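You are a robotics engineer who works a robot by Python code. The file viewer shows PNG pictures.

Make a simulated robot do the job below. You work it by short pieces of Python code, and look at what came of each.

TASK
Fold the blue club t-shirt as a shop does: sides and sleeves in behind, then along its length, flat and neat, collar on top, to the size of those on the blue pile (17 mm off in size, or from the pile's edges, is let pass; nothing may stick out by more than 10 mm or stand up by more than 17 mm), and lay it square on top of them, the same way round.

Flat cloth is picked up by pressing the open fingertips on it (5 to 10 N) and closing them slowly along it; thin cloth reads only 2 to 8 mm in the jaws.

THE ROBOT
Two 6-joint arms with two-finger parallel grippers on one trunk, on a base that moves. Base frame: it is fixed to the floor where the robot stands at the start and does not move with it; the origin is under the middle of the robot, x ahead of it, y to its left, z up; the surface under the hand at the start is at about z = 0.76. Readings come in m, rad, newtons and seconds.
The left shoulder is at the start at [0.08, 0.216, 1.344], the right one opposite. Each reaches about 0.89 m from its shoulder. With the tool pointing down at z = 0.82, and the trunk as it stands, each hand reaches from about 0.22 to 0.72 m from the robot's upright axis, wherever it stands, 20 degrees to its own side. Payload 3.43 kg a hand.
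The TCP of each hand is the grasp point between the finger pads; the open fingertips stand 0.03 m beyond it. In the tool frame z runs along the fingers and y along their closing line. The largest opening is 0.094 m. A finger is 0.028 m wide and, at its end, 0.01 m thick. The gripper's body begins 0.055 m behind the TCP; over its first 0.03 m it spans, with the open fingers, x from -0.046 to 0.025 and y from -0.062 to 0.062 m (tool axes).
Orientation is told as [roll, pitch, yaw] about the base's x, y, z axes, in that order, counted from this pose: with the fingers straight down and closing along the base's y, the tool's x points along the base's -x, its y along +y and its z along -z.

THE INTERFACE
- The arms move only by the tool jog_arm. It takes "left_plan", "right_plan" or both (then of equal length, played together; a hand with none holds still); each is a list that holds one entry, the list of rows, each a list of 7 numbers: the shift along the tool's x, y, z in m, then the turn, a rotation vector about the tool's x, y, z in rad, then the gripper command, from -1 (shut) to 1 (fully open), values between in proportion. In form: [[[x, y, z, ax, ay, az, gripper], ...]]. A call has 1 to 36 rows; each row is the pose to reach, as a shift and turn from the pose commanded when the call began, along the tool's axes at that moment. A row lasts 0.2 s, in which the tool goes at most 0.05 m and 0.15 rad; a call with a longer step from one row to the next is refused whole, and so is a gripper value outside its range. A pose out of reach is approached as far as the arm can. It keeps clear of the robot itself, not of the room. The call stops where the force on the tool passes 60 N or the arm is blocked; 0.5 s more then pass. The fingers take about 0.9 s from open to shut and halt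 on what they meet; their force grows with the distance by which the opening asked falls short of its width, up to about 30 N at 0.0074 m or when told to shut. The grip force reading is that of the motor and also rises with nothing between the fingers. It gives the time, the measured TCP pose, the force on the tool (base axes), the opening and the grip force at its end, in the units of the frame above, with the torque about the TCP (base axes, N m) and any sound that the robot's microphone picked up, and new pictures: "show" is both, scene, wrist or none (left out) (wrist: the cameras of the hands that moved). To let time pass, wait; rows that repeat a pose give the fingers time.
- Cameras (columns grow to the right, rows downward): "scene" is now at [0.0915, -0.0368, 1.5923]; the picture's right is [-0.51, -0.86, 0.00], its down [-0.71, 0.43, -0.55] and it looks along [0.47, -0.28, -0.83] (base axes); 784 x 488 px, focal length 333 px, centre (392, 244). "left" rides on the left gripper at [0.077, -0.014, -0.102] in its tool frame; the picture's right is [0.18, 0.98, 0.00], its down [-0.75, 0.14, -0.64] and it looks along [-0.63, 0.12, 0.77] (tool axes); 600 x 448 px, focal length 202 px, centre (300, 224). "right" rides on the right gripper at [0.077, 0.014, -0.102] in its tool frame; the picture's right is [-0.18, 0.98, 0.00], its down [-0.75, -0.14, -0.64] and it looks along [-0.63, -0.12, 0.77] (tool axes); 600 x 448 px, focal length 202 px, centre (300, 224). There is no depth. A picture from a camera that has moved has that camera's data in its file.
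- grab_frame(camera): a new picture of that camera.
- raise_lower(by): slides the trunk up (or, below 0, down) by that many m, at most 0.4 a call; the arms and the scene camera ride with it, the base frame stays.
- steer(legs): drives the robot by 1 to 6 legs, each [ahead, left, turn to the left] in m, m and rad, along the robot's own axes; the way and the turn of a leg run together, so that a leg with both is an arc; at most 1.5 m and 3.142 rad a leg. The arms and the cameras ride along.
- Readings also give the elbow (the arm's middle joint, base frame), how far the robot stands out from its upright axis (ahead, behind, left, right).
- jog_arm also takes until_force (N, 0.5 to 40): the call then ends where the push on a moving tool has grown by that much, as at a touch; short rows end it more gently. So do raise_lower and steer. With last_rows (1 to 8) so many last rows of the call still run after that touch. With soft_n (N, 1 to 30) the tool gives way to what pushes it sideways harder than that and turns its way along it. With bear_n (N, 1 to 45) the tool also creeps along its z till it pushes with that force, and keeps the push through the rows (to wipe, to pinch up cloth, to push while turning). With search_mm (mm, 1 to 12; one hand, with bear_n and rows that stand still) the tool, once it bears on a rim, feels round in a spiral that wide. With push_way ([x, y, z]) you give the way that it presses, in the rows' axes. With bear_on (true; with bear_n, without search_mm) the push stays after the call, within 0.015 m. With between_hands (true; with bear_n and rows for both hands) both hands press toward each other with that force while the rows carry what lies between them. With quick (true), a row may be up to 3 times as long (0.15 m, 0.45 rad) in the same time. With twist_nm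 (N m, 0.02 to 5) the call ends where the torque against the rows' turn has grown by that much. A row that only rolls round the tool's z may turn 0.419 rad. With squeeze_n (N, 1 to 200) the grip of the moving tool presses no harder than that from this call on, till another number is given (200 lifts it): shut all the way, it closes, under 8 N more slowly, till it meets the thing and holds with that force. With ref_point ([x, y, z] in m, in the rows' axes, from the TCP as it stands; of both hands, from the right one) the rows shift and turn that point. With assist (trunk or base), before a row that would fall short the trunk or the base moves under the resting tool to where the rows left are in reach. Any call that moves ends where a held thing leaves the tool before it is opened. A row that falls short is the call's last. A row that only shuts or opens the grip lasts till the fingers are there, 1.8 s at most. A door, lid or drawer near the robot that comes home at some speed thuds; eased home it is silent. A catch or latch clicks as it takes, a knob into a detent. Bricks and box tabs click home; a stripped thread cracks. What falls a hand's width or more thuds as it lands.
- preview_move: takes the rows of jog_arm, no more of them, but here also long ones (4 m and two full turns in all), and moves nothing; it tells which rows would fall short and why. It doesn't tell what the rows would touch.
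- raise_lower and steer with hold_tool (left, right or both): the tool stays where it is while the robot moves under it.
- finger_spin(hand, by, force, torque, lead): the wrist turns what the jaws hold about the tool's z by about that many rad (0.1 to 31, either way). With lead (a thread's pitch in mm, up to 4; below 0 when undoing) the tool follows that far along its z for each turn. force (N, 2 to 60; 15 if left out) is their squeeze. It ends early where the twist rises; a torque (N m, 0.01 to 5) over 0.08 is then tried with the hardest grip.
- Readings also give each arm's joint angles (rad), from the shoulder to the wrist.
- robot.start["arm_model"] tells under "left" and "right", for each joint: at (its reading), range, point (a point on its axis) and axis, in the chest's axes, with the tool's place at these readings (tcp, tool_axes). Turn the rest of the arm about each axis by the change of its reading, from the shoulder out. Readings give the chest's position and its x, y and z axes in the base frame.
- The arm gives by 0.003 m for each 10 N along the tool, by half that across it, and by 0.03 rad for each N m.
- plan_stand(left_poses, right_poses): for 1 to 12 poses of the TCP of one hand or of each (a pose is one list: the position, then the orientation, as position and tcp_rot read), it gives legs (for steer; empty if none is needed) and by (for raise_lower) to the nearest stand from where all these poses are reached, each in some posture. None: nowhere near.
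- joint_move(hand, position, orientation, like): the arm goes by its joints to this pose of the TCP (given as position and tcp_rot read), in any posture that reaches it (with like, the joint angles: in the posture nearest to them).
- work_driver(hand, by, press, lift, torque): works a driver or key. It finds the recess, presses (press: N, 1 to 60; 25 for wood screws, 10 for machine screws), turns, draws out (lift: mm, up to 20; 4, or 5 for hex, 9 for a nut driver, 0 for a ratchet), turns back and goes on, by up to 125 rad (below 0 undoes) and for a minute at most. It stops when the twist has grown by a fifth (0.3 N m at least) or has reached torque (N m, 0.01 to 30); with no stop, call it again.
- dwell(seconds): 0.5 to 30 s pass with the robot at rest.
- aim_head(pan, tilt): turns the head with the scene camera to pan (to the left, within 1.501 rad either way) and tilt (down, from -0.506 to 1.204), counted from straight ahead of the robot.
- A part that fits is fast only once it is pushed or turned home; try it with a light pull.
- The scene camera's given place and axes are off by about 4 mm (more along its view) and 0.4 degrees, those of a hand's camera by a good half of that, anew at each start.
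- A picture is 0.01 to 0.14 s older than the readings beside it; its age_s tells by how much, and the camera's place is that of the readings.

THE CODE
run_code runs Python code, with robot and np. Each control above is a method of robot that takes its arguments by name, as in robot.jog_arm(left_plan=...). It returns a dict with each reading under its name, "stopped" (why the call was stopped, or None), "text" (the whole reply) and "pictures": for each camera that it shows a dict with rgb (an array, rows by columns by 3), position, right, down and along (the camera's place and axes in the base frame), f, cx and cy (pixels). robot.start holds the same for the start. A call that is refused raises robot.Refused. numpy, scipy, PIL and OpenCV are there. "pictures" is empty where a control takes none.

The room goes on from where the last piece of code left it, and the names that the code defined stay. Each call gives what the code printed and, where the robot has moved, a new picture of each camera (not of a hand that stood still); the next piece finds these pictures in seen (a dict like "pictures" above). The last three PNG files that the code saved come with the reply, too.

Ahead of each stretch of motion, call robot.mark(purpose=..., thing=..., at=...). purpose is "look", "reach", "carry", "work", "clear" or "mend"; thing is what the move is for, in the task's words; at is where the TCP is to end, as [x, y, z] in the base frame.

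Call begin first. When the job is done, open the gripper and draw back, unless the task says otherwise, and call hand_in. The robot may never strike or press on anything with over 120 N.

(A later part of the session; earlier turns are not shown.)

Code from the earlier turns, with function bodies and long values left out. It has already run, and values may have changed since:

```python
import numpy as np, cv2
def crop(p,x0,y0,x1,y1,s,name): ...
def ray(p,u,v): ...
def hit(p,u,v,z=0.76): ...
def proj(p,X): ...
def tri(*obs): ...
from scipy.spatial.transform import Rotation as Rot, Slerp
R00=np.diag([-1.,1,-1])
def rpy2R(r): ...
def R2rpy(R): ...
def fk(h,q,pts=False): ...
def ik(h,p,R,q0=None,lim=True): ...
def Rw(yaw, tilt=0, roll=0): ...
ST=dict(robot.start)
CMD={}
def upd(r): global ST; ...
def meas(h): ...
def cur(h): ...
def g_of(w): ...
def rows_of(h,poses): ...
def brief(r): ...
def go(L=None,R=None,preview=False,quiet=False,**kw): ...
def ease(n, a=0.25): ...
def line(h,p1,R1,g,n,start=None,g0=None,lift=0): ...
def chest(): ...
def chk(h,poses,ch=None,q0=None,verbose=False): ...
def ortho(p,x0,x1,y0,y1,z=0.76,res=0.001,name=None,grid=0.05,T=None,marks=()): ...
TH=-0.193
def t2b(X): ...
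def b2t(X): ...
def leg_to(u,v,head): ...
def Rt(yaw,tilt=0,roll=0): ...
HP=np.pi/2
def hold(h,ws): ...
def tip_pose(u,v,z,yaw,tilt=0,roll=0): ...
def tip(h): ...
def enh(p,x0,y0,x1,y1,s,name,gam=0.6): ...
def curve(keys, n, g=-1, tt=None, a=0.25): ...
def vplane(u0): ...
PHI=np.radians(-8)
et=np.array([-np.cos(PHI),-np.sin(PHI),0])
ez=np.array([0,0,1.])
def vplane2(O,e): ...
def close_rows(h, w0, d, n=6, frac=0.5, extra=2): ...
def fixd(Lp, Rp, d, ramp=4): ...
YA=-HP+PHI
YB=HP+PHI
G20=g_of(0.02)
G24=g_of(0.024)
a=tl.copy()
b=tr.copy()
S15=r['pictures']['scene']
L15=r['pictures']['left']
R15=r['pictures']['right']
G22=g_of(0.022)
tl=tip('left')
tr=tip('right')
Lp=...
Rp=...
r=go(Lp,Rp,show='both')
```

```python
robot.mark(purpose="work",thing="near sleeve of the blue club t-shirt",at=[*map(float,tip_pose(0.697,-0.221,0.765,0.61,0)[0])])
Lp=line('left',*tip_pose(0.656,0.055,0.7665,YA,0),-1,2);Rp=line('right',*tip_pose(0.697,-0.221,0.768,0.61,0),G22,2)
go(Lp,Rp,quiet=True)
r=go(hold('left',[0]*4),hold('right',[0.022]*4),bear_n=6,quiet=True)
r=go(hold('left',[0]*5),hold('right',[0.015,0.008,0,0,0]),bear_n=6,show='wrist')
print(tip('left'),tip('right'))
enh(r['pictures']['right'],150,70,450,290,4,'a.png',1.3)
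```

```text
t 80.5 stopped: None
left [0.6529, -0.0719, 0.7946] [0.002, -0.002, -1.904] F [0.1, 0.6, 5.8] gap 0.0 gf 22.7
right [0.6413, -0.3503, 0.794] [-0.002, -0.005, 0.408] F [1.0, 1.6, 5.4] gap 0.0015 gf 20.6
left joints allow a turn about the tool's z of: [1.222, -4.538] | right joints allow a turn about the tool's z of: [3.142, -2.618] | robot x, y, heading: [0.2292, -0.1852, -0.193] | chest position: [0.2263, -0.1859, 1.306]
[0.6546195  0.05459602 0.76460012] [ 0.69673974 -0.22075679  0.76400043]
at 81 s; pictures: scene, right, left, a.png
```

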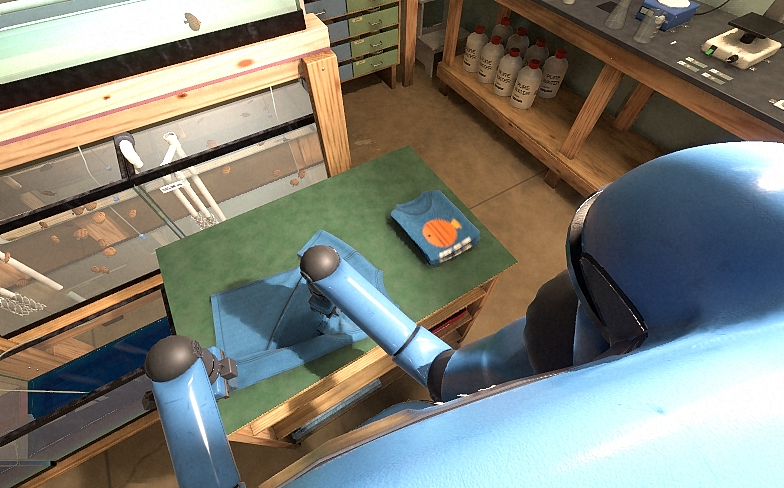

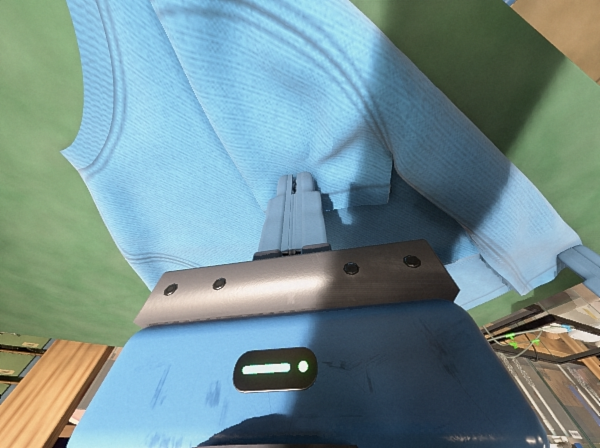

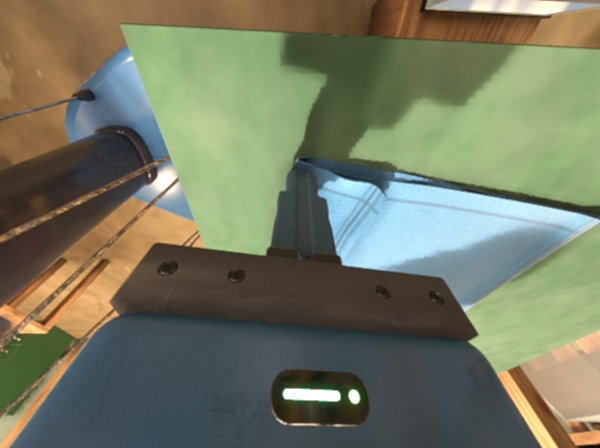

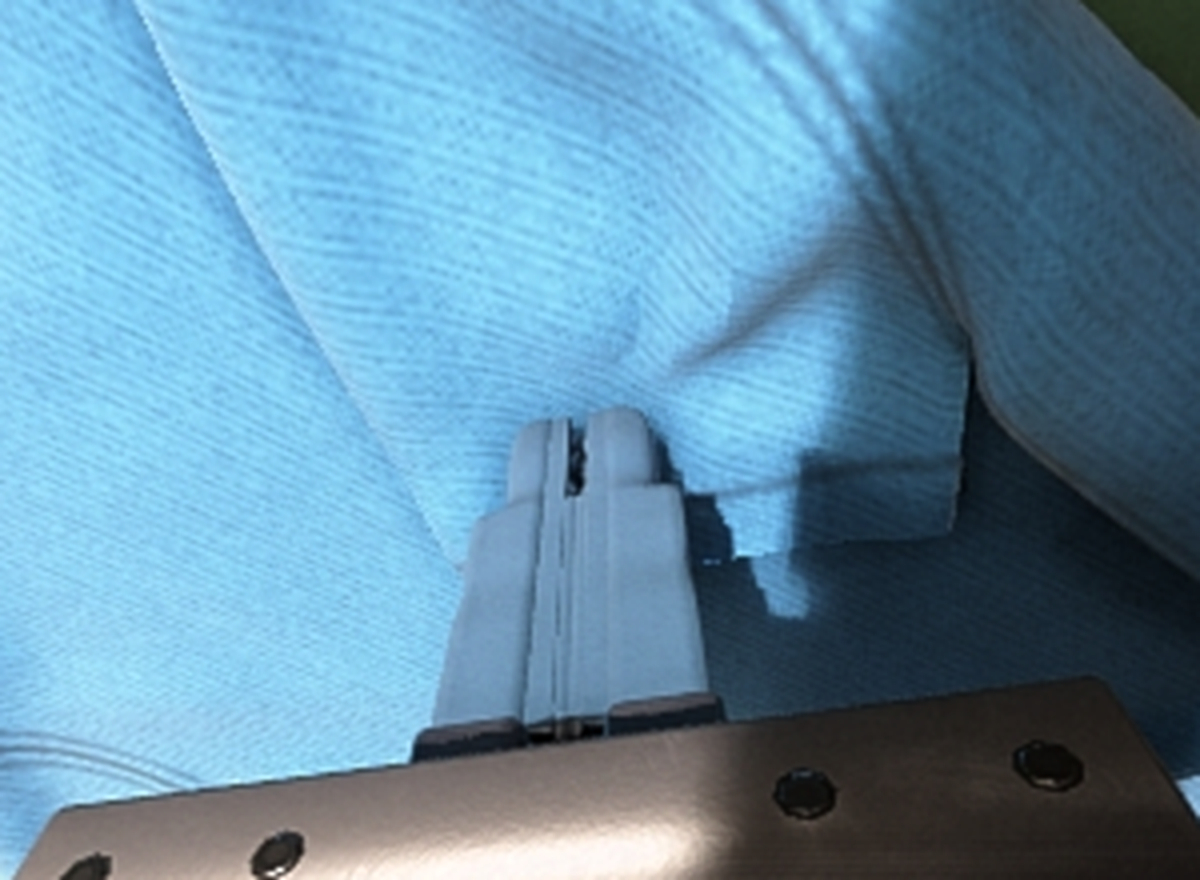

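```python
pv0=np.array([0.60,-0.335]);t0=tip('right');d=t0[:2]-pv0;rr=np.linalg.norm(d);a0=np.arctan2(d[1],d[0])
def arcp(da,z): return [*(pv0+rr*np.array([np.cos(a0+da),np.sin(a0+da)])),z,0.61+da,0,0]
Rp=curve([arcp(0,t0[2]),arcp(-0.05,0.780),arcp(-0.2,0.784),arcp(-0.33,0.778)],8)
chk('right',Rp)
robot.mark(purpose="work",thing="near sleeve of the blue club t-shirt",at=[*map(float,Rp[-1][0])])
r=go(None,Rp,show='both')
R16=r['pictures']['right']
ortho(R16,0.55,0.9,-0.42,0.1,z=0.772,res=0.0005,T=t2b,name='a.png',grid=0.02)
```

```text
right worst 0.0 max dq 0.04 step 0.01 0.06 q end [-0.24  0.14  1.73  0.   -1.88 -0.04]
t 82.3 stopped: stopped in row 5 (right hand): the held thing left the tool; the commanded pose is now the measured one
left [0.6531, -0.072, 0.7952] [-0.002, -0.003, -1.904] F [-0.4, 0.6, 3.3] gap 0.0 gf 23.0
right [0.6569, -0.3736, 0.8098] [0.009, -0.002, 0.229] F [1.0, -0.8, 1.0] gap 0.0 gf 10.5
right joints allow a turn about the tool's z of: [3.142, -2.793] | robot x, y, heading: [0.2292, -0.1852, -0.193] | chest position: [0.2275, -0.1861, 1.3059] | stopped in row 5 (right hand): the held thing left the tool; the commanded pose is now the measured one
at 82 s; pictures: scene, right, a.png
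```

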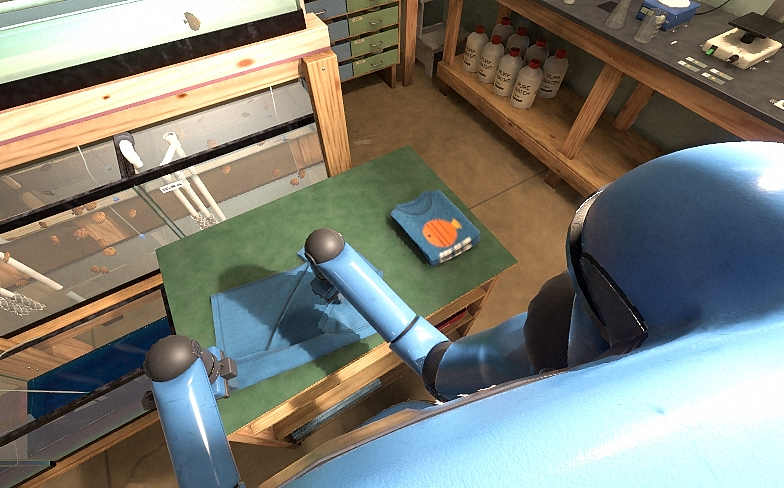

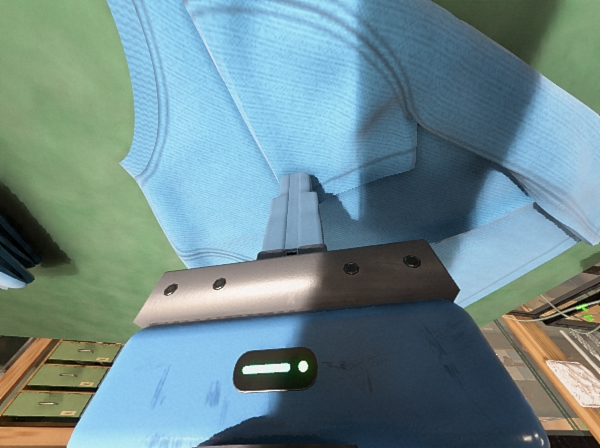

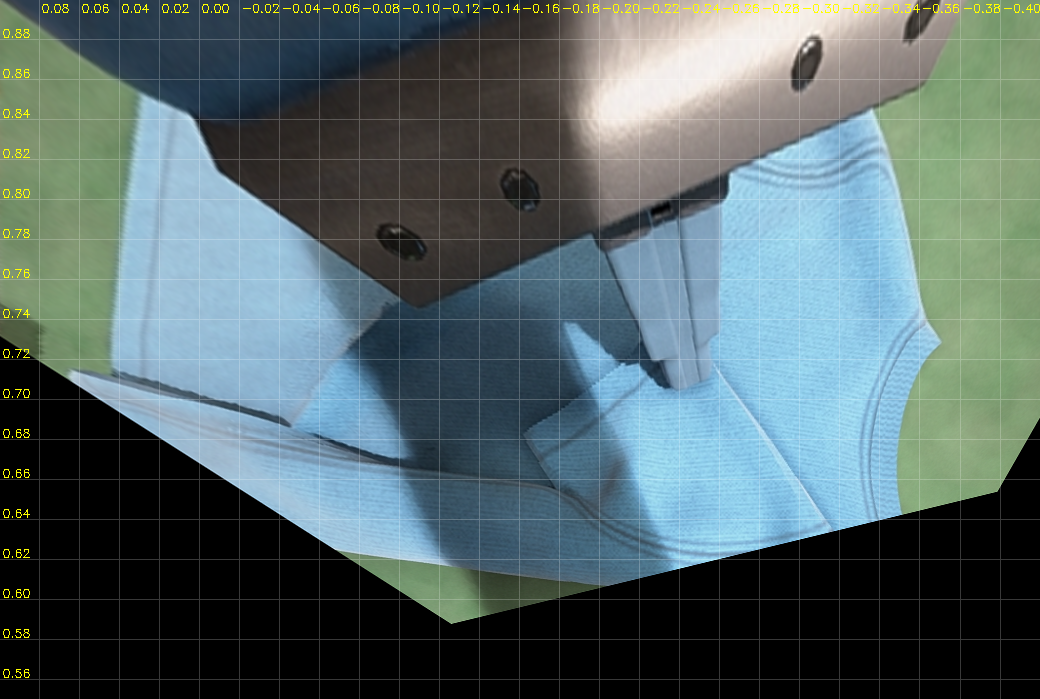

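```python
G36=g_of(0.036)
robot.mark(purpose="mend",thing="near sleeve of the blue club t-shirt",at=[*map(float,tip_pose(0.694,-0.217,0.765,0.55,0)[0])])
t0=tip('right');y0=ST['right_tcp_rot'][2]-TH
Rp=curve([[*t0,y0,0,0],[0.703,-0.227,0.792,0.5,0,0],[0.694,-0.217,0.788,0.55,0,0],[0.694,-0.217,0.776,0.55,0,0]],6,g=G36)
r=go(None,Rp,show='wrist')
enh(r['pictures']['right'],150,70,450,290,4,'a.png',1.3)
```

```text
t 84.4 stopped: None
left [0.6531, -0.072, 0.7952] [-0.002, -0.003, -1.904] F [-0.4, 0.4, 3.2] gap 0.0 gf 22.0
right [0.6405, -0.346, 0.8058] [-0.003, 0.0, 0.356] F [0.2, 1.9, 0.6] gap 0.0361 gf 0.0
right joints allow a turn about the tool's z of: [3.142, -2.793] | robot x, y, heading: [0.2292, -0.1852, -0.193] | chest position: [0.2273, -0.186, 1.3059]
at 84 s; pictures: scene, right, a.png
```

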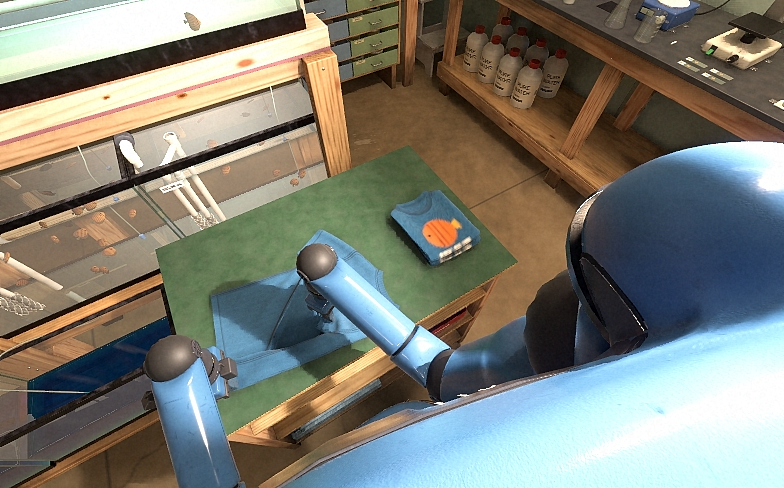

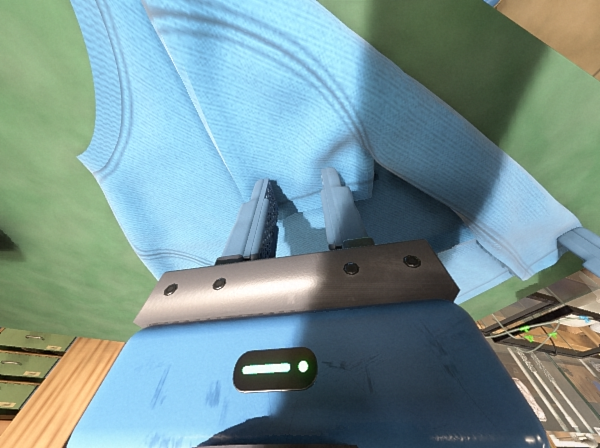

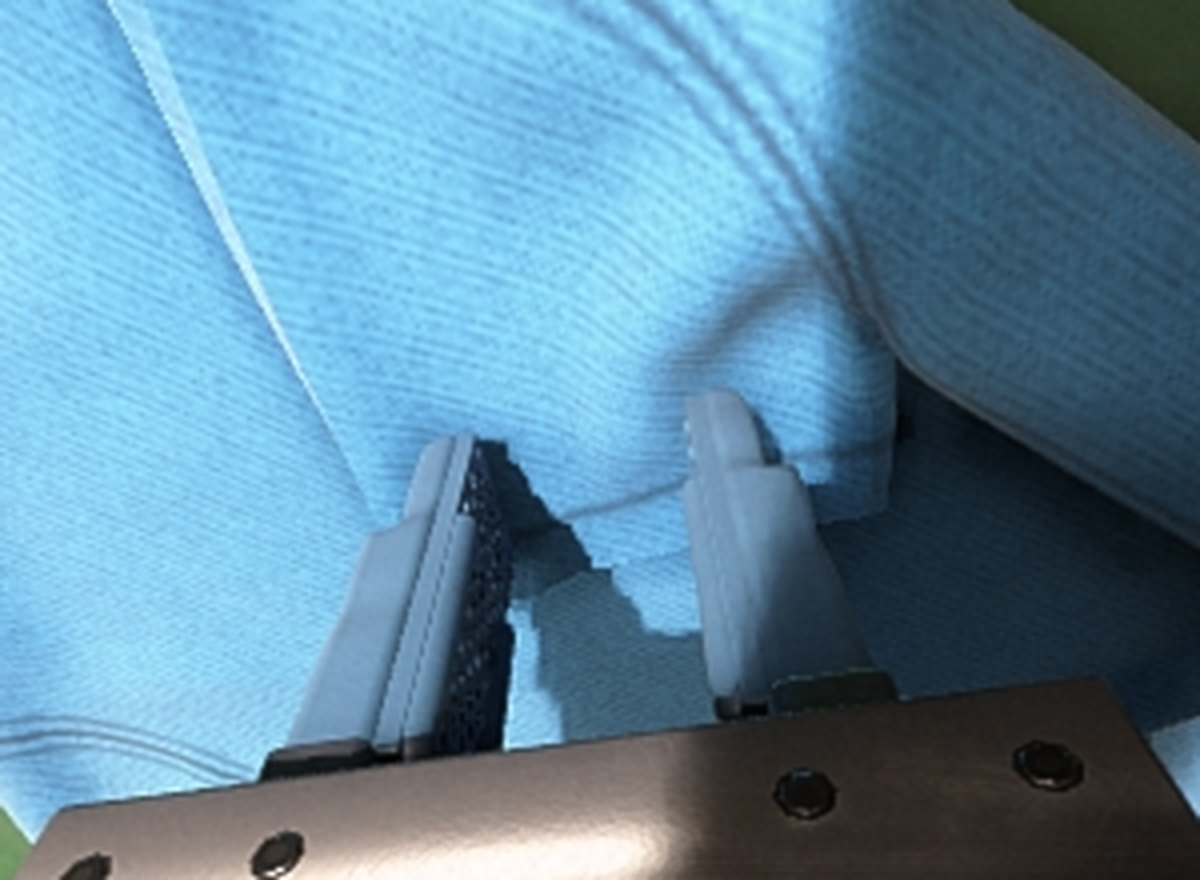

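```python
go(None,line('right',*tip_pose(0.694,-0.217,0.7675,0.55,0),G36,2),quiet=True)
go(None,hold('right',[0.036]*4),bear_n=7,quiet=True)
r=go(None,hold('right',[0.027,0.018,0.009,0,0,0]),bear_n=7,show='wrist')
enh(r['pictures']['right'],150,70,450,290,4,'a.png',1.3)
if ST['right_finger_gap']>0.002:
    t0=tip('right')
    Rp=curve([[*t0,0.55,0,0],[0.699,-0.220,0.779,0.5,0,0],[0.714,-0.231,0.782,0.4,0,0],[0.727,-0.241,0.777,0.3,0,0]],7)
    robot.mark(purpose="work",thing="near sleeve of the blue club t-shirt",at=[*map(float,Rp[-1][0])])
    r=go(None,Rp,show='both')
    R16=r['pictures']['right']
    ortho(R16,0.55,0.9,-0.42,0.1,z=0.772,res=0.0005,T=t2b,name='b.png',grid=0.02)
    ortho(r['pictures']['scene'],0.52,1.02,-0.44,0.16,z=0.770,res=0.0005,T=t2b,name='c.png')
```

```text
t 93.1 stopped: None
left [0.6529, -0.0719, 0.7953] [0.0, -0.003, -1.904] F [0.0, 0.2, 2.7] gap 0.0 gf 23.0
right [0.6411, -0.3467, 0.7941] [0.002, -0.005, 0.356] F [0.6, 0.7, 6.5] gap 0.0076 gf 3.9
right joints allow a turn about the tool's z of: [3.142, -2.793] | robot x, y, heading: [0.2292, -0.1852, -0.193] | chest position: [0.2268, -0.1857, 1.3059]
t 95.0 stopped: None
left [0.6531, -0.072, 0.7953] [0.0, -0.003, -1.904] F [-0.4, 0.1, 2.9] gap 0.0 gf 22.4
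right [0.6666, -0.3763, 0.8032] [0.0, -0.002, 0.103] F [1.1, 0.9, -0.9] gap 0.0034 gf 26.7
right joints allow a turn about the tool's z of: [2.967, -2.967] | robot x, y, heading: [0.2292, -0.1852, -0.193] | chest position: [0.2272, -0.1859, 1.3059]
at 95 s; pictures: scene, right, a.png, b.png, c.png
```

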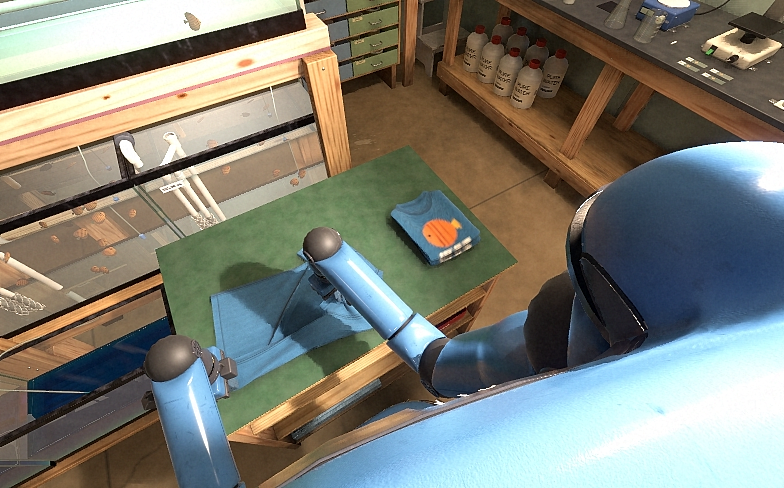

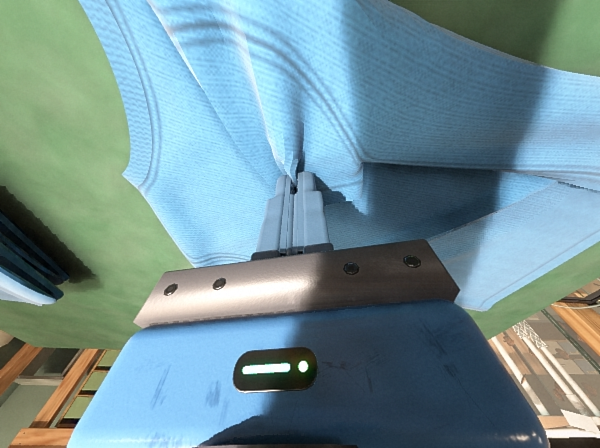

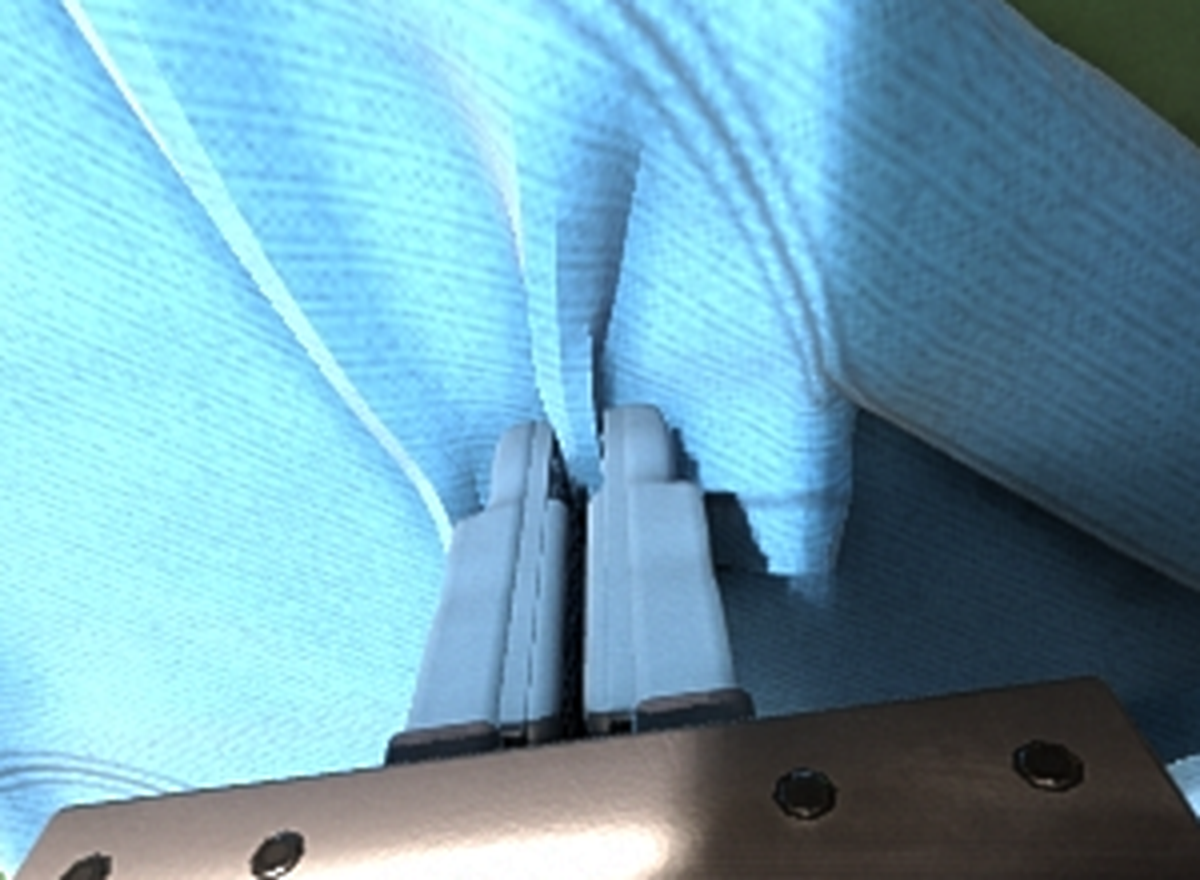

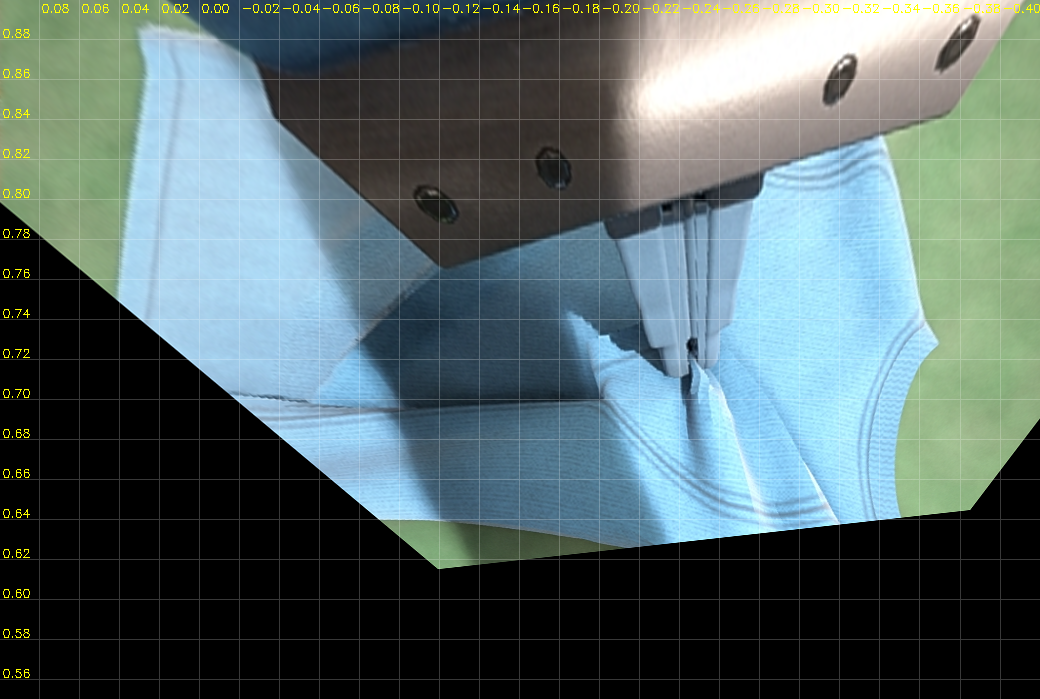

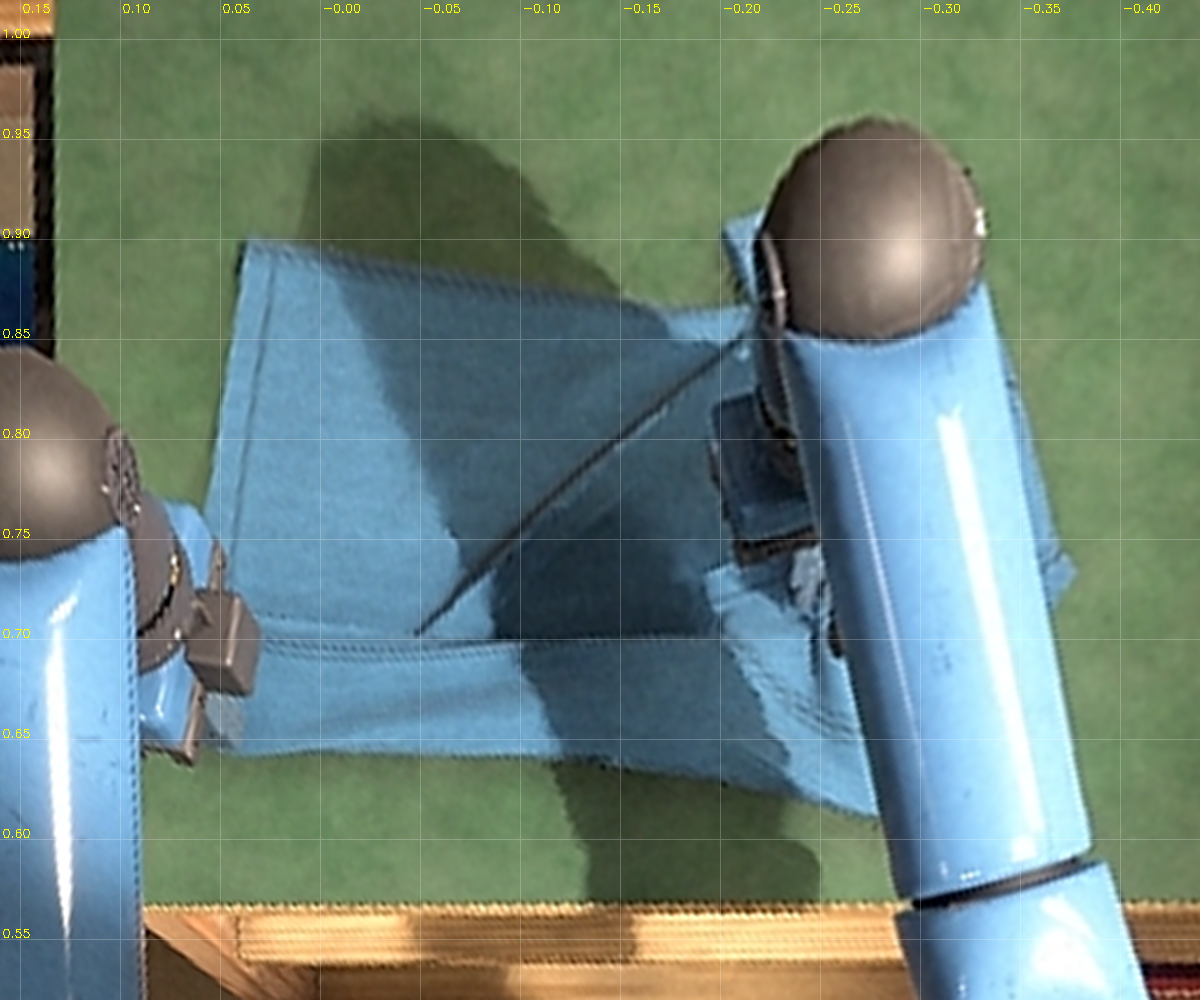

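```python
t0=tip('right')
Rp=curve([[*t0,0.3,0,0],[0.720,-0.240,0.772,0.33,0,0],[0.718,-0.239,0.7645,0.34,0,0]],3)
Rp+=[(*tip_pose(0.718,-0.239,0.7642,0.34,0),g_of(w)) for w in (0.018,0.034)]
go(None,Rp,quiet=True)
tl=tip('left');tr=tip('right');print(ST['right_ft_force'],ST['right_finger_gap'])
G40=g_of(0.04)
YS=HP+0.5
Rp=curve([[*tr,0.34,0,0],[0.722,-0.24,0.79,0.38,0,0],[0.80,-0.265,0.835,1.0,0,0],[0.885,-0.285,0.83,HP+0.1,0,0]],13,g=[g_of(0.034),g_of(0.034),G40,G40],tt=[0,0.12,0.56,1])
Lp=curve([[*tl,YA,0,0],[0.658,0.055,0.79,YA,0,0],[0.74,0.045,0.82,YA,0.03,0],[0.84,0.032,0.82,YA,0,0]],13,g=[-1,-1,g_of(0.03),G40],tt=[0,0.12,0.56,1])
chk('left',Lp);chk('right',Rp)
robot.mark(purpose="reach",thing="far side and sleeve of the blue club t-shirt",at=[*map(float,Rp[-1][0])])
r=go(Lp,Rp,show='both')
S17=r['pictures']['scene'];L17=r['pictures']['left'];R17=r['pictures']['right']
ortho(S17,0.52,1.02,-0.44,0.16,z=0.770,res=0.0005,T=t2b,name='a.png')
ortho(R17,0.55,1.0,-0.42,-0.08,z=0.768,res=0.0004,T=t2b,name='b.png',grid=0.02)
ortho(L17,0.58,0.96,-0.16,0.13,z=0.768,res=0.0004,T=t2b,name='c.png',grid=0.02)
```

```text
[1.4, 1.1, 8.3] 0.0331
left worst 0.0 max dq 0.09 step 0.022 0.009 q end [-0.09  0.45  1.43 -0.   -1.87 -1.62]
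right worst 0.0 max dq 0.18 step 0.023 0.16 q end [-0.13  0.6   1.21  0.   -1.8  -1.54]
Traceback (most recent call last):
  File "code39", line 13, in <module>
    r=go(Lp,Rp,show='both')
  File "code5", line 31, in go
    r=upd(robot.jog_arm(**a,**kw))
          ~~~~~~~~~~~~~^^^^^^^^^^
Refused: row 6 steps farther than a row can; nothing moved
at 97 s; pictures: scene, right
```

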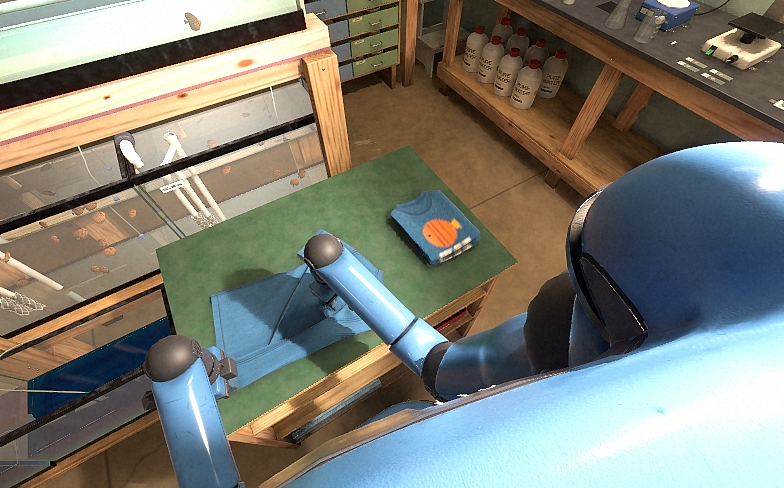

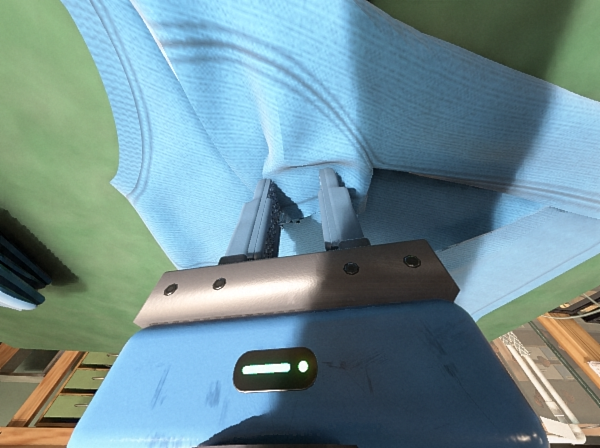

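```python
G38=g_of(0.038)
Rp=curve([[*tr,0.34,0,0],[0.722,-0.24,0.79,0.42,0,0],[0.80,-0.25,0.83,1.1,0,0],[0.89,-0.255,0.825,HP+0.3,0,0]],17,g=[g_of(0.034),g_of(0.034),G38,G38],tt=[0,0.12,0.54,1],a=0.2)
Lp=curve([[*tl,YA,0,0],[0.658,0.055,0.79,YA,0,0],[0.75,0.045,0.82,YA,0.03,0],[0.86,0.030,0.815,YA,0,0]],17,g=[-1,-1,g_of(0.03),G38],tt=[0,0.12,0.54,1],a=0.2)
chk('left',Lp);chk('right',Rp)
robot.mark(purpose="reach",thing="far side and sleeve of the blue club t-shirt",at=[*map(float,Rp[-1][0])])
r=go(Lp,Rp,show='both')
S17=r['pictures']['scene'];L17=r['pictures']['left'];R17=r['pictures']['right']
ortho(S17,0.52,1.02,-0.44,0.16,z=0.770,res=0.0005,T=t2b,name='a.png')
ortho(R17,0.55,1.0,-0.42,-0.08,z=0.768,res=0.0004,T=t2b,name='b.png',grid=0.02)
ortho(L17,0.58,0.96,-0.16,0.13,z=0.768,res=0.0004,T=t2b,name='c.png',grid=0.02)
```

```text
left worst 0.0 max dq 0.08 step 0.019 0.007 q end [-0.09  0.5   1.32 -0.   -1.82 -1.62]
right worst 0.0 max dq 0.14 step 0.017 0.127 q end [-0.18  0.63  1.14  0.   -1.77 -1.69]
t 100.7 stopped: None
left [0.8508, -0.1354, 0.8447] [0.002, -0.003, -1.902] F [-0.9, 0.8, 0.1] gap 0.0369 gf 0.1
right [0.8242, -0.421, 0.851] [0.003, -0.003, 1.674] F [0.2, -0.6, -0.2] gap 0.0369 gf 0.0
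left joints allow a turn about the tool's z of: [1.396, -4.538] | right joints allow a turn about the tool's z of: [4.538, -1.222] | robot x, y, heading: [0.2292, -0.1852, -0.193] | chest position: [0.2278, -0.1861, 1.3059]
at 101 s; pictures: scene, right, left, a.png, b.png, c.png
```

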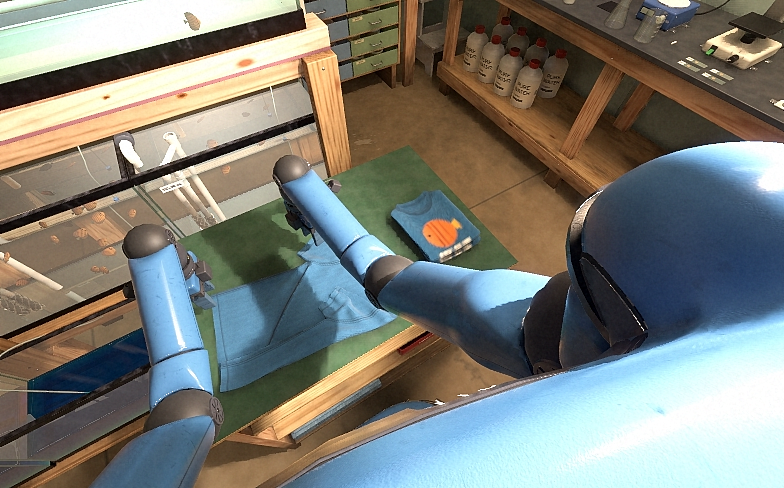

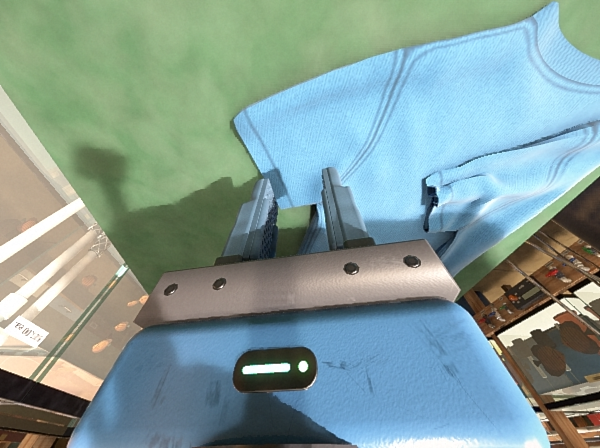

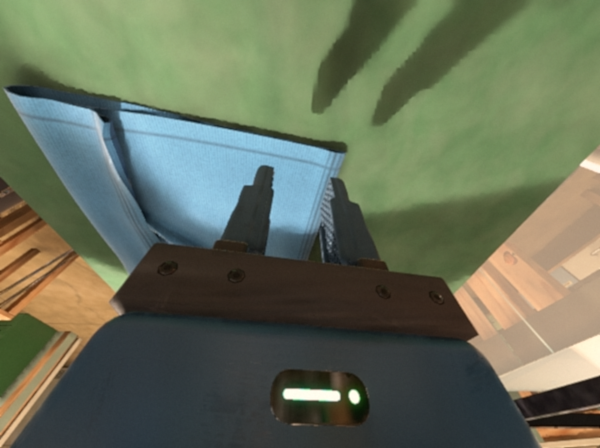

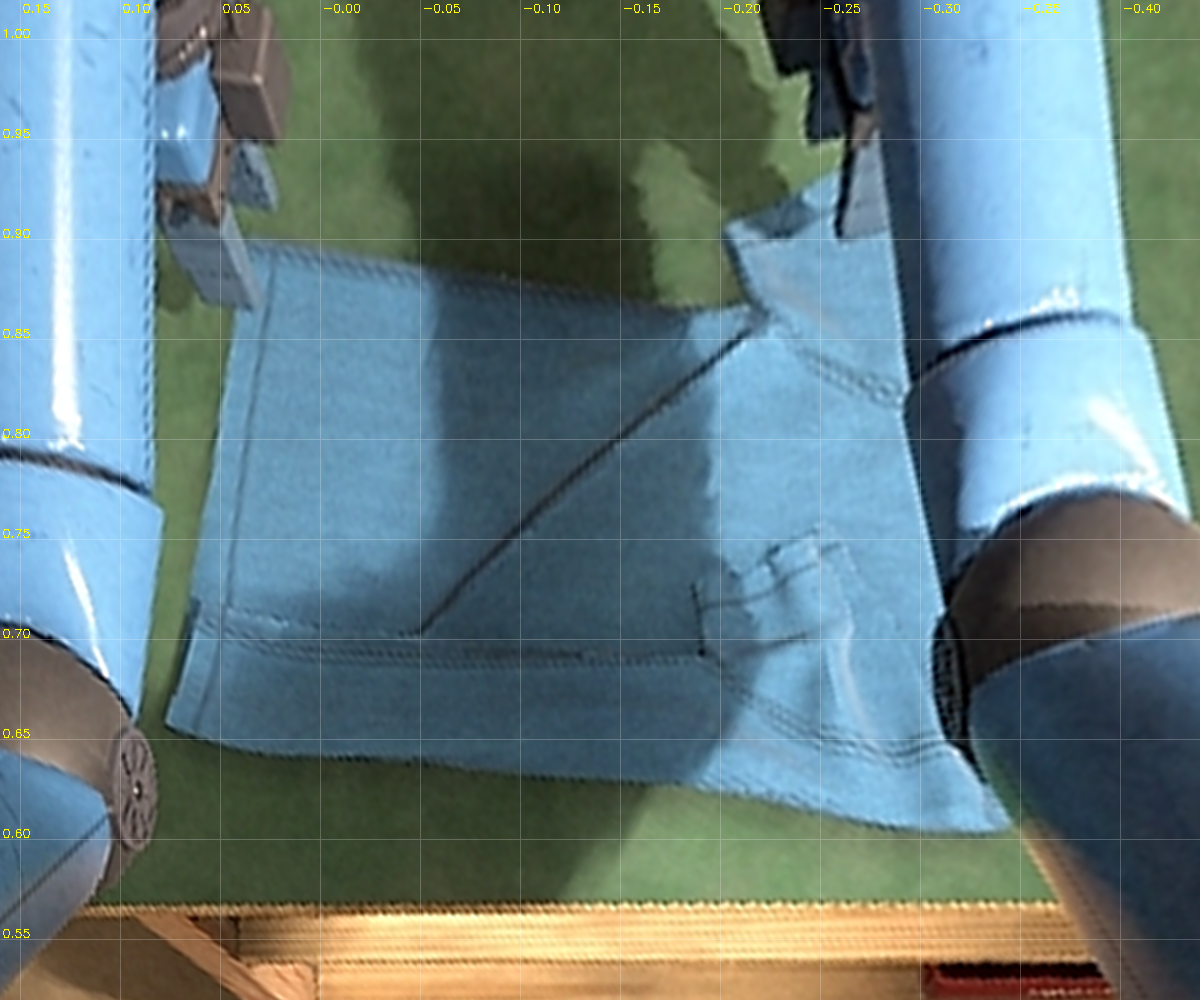

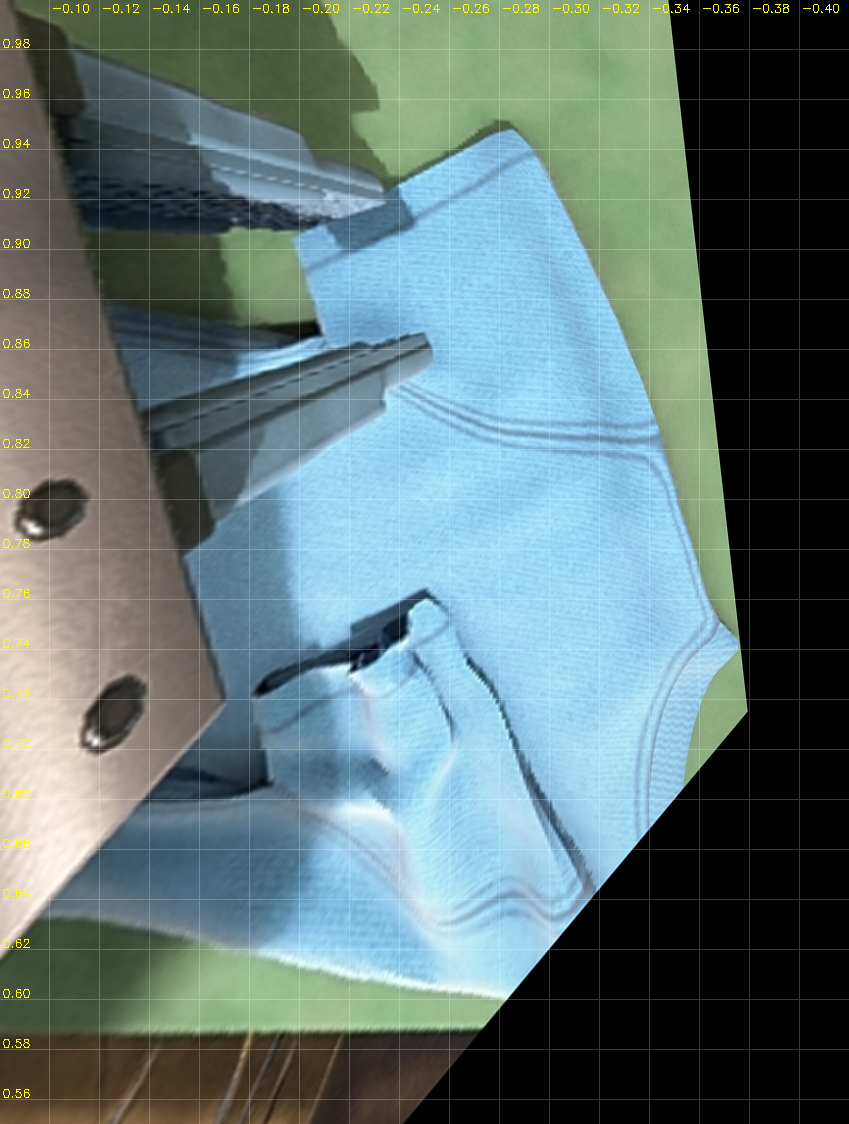

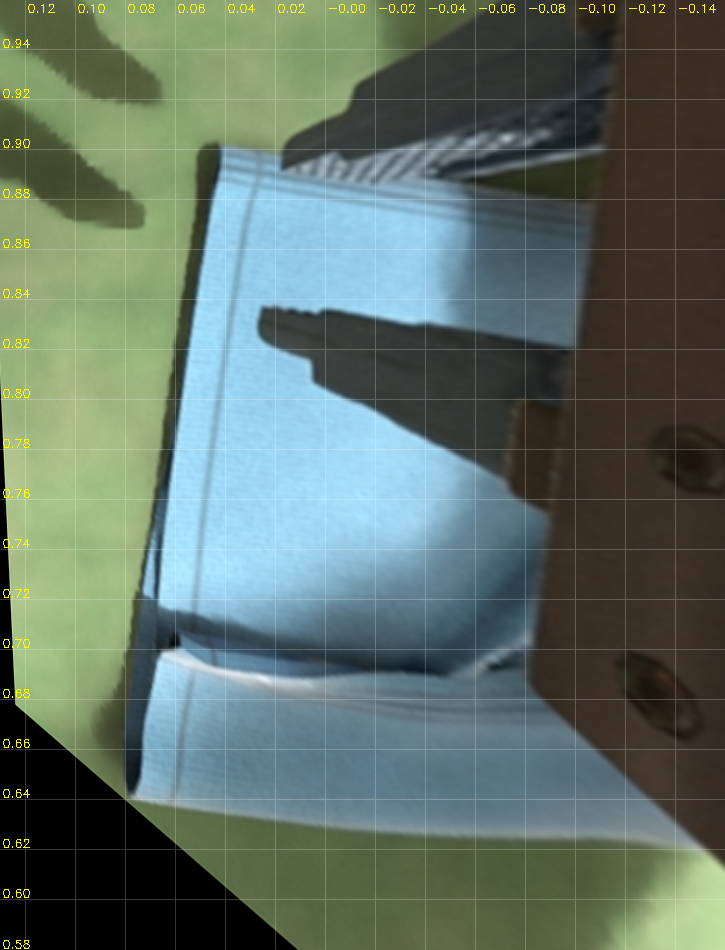

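```python
def Rw(yaw,tilt=0,roll=0):
    return Rot.from_rotvec([roll,-tilt,0]).as_matrix()@Rot.from_euler('z',yaw).as_matrix()@R00
aL=-0.13;aR=0.49
nL=np.array([np.cos(aL),np.sin(aL),0]);nR=np.array([np.cos(aR),np.sin(aR),0])
tl=tip('left');tr=tip('right')
Lp=curve([[*tl,YA,0,0],[0.882,0.0272,0.792,-HP+aL,-0.03*nL[0],-0.03*nL[1]],[0.8846,0.027,0.767,-HP+aL,-0.035*nL[0],-0.035*nL[1]]],6,g=G38)
Rp=curve([[*tr,HP+0.3,0,0],[0.914,-0.2465,0.792,HP+aR,-0.03*nR[0],-0.03*nR[1]],[0.9164,-0.2457,0.767,HP+aR,-0.035*nR[0],-0.035*nR[1]]],6,g=G38)
chk('left',Lp);chk('right',Rp)
robot.mark(purpose="reach",thing="far side and sleeve of the blue club t-shirt",at=[*map(float,Rp[-1][0])])
go(Lp,Rp,quiet=True)
r=go(hold('left',[0.038]*4),hold('right',[0.038]*4),bear_n=7,show='wrist')
enh(r['pictures']['right'],190,100,420,270,5,'a.png',1.1);enh(r['pictures']['left'],190,100,420,270,5,'b.png',0.8)
```

```text
left worst 0.0 max dq 0.08 step 0.012 0.013 q end [-0.09  0.61  0.99 -0.   -1.63 -1.61]
right worst 0.0 max dq 0.11 step 0.016 0.077 q end [-0.19  0.8   0.64 -0.01 -1.47 -1.87]
t 103.3 stopped: None
left [0.8748, -0.1434, 0.7918] [-0.033, -0.002, -1.895] F [0.7, 0.8, 6.8] gap 0.0369 gf 0.0
right [0.8527, -0.4166, 0.7912] [0.035, 0.0, 1.866] F [0.7, -1.6, 7.3] gap 0.0369 gf 0.3
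left joints allow a turn about the tool's z of: [1.396, -4.538] | right joints allow a turn about the tool's z of: [4.887, -1.047] | robot x, y, heading: [0.2292, -0.1852, -0.193] | chest position: [0.2259, -0.1856, 1.3061]
at 103 s; pictures: scene, right, left, a.png, b.png
```

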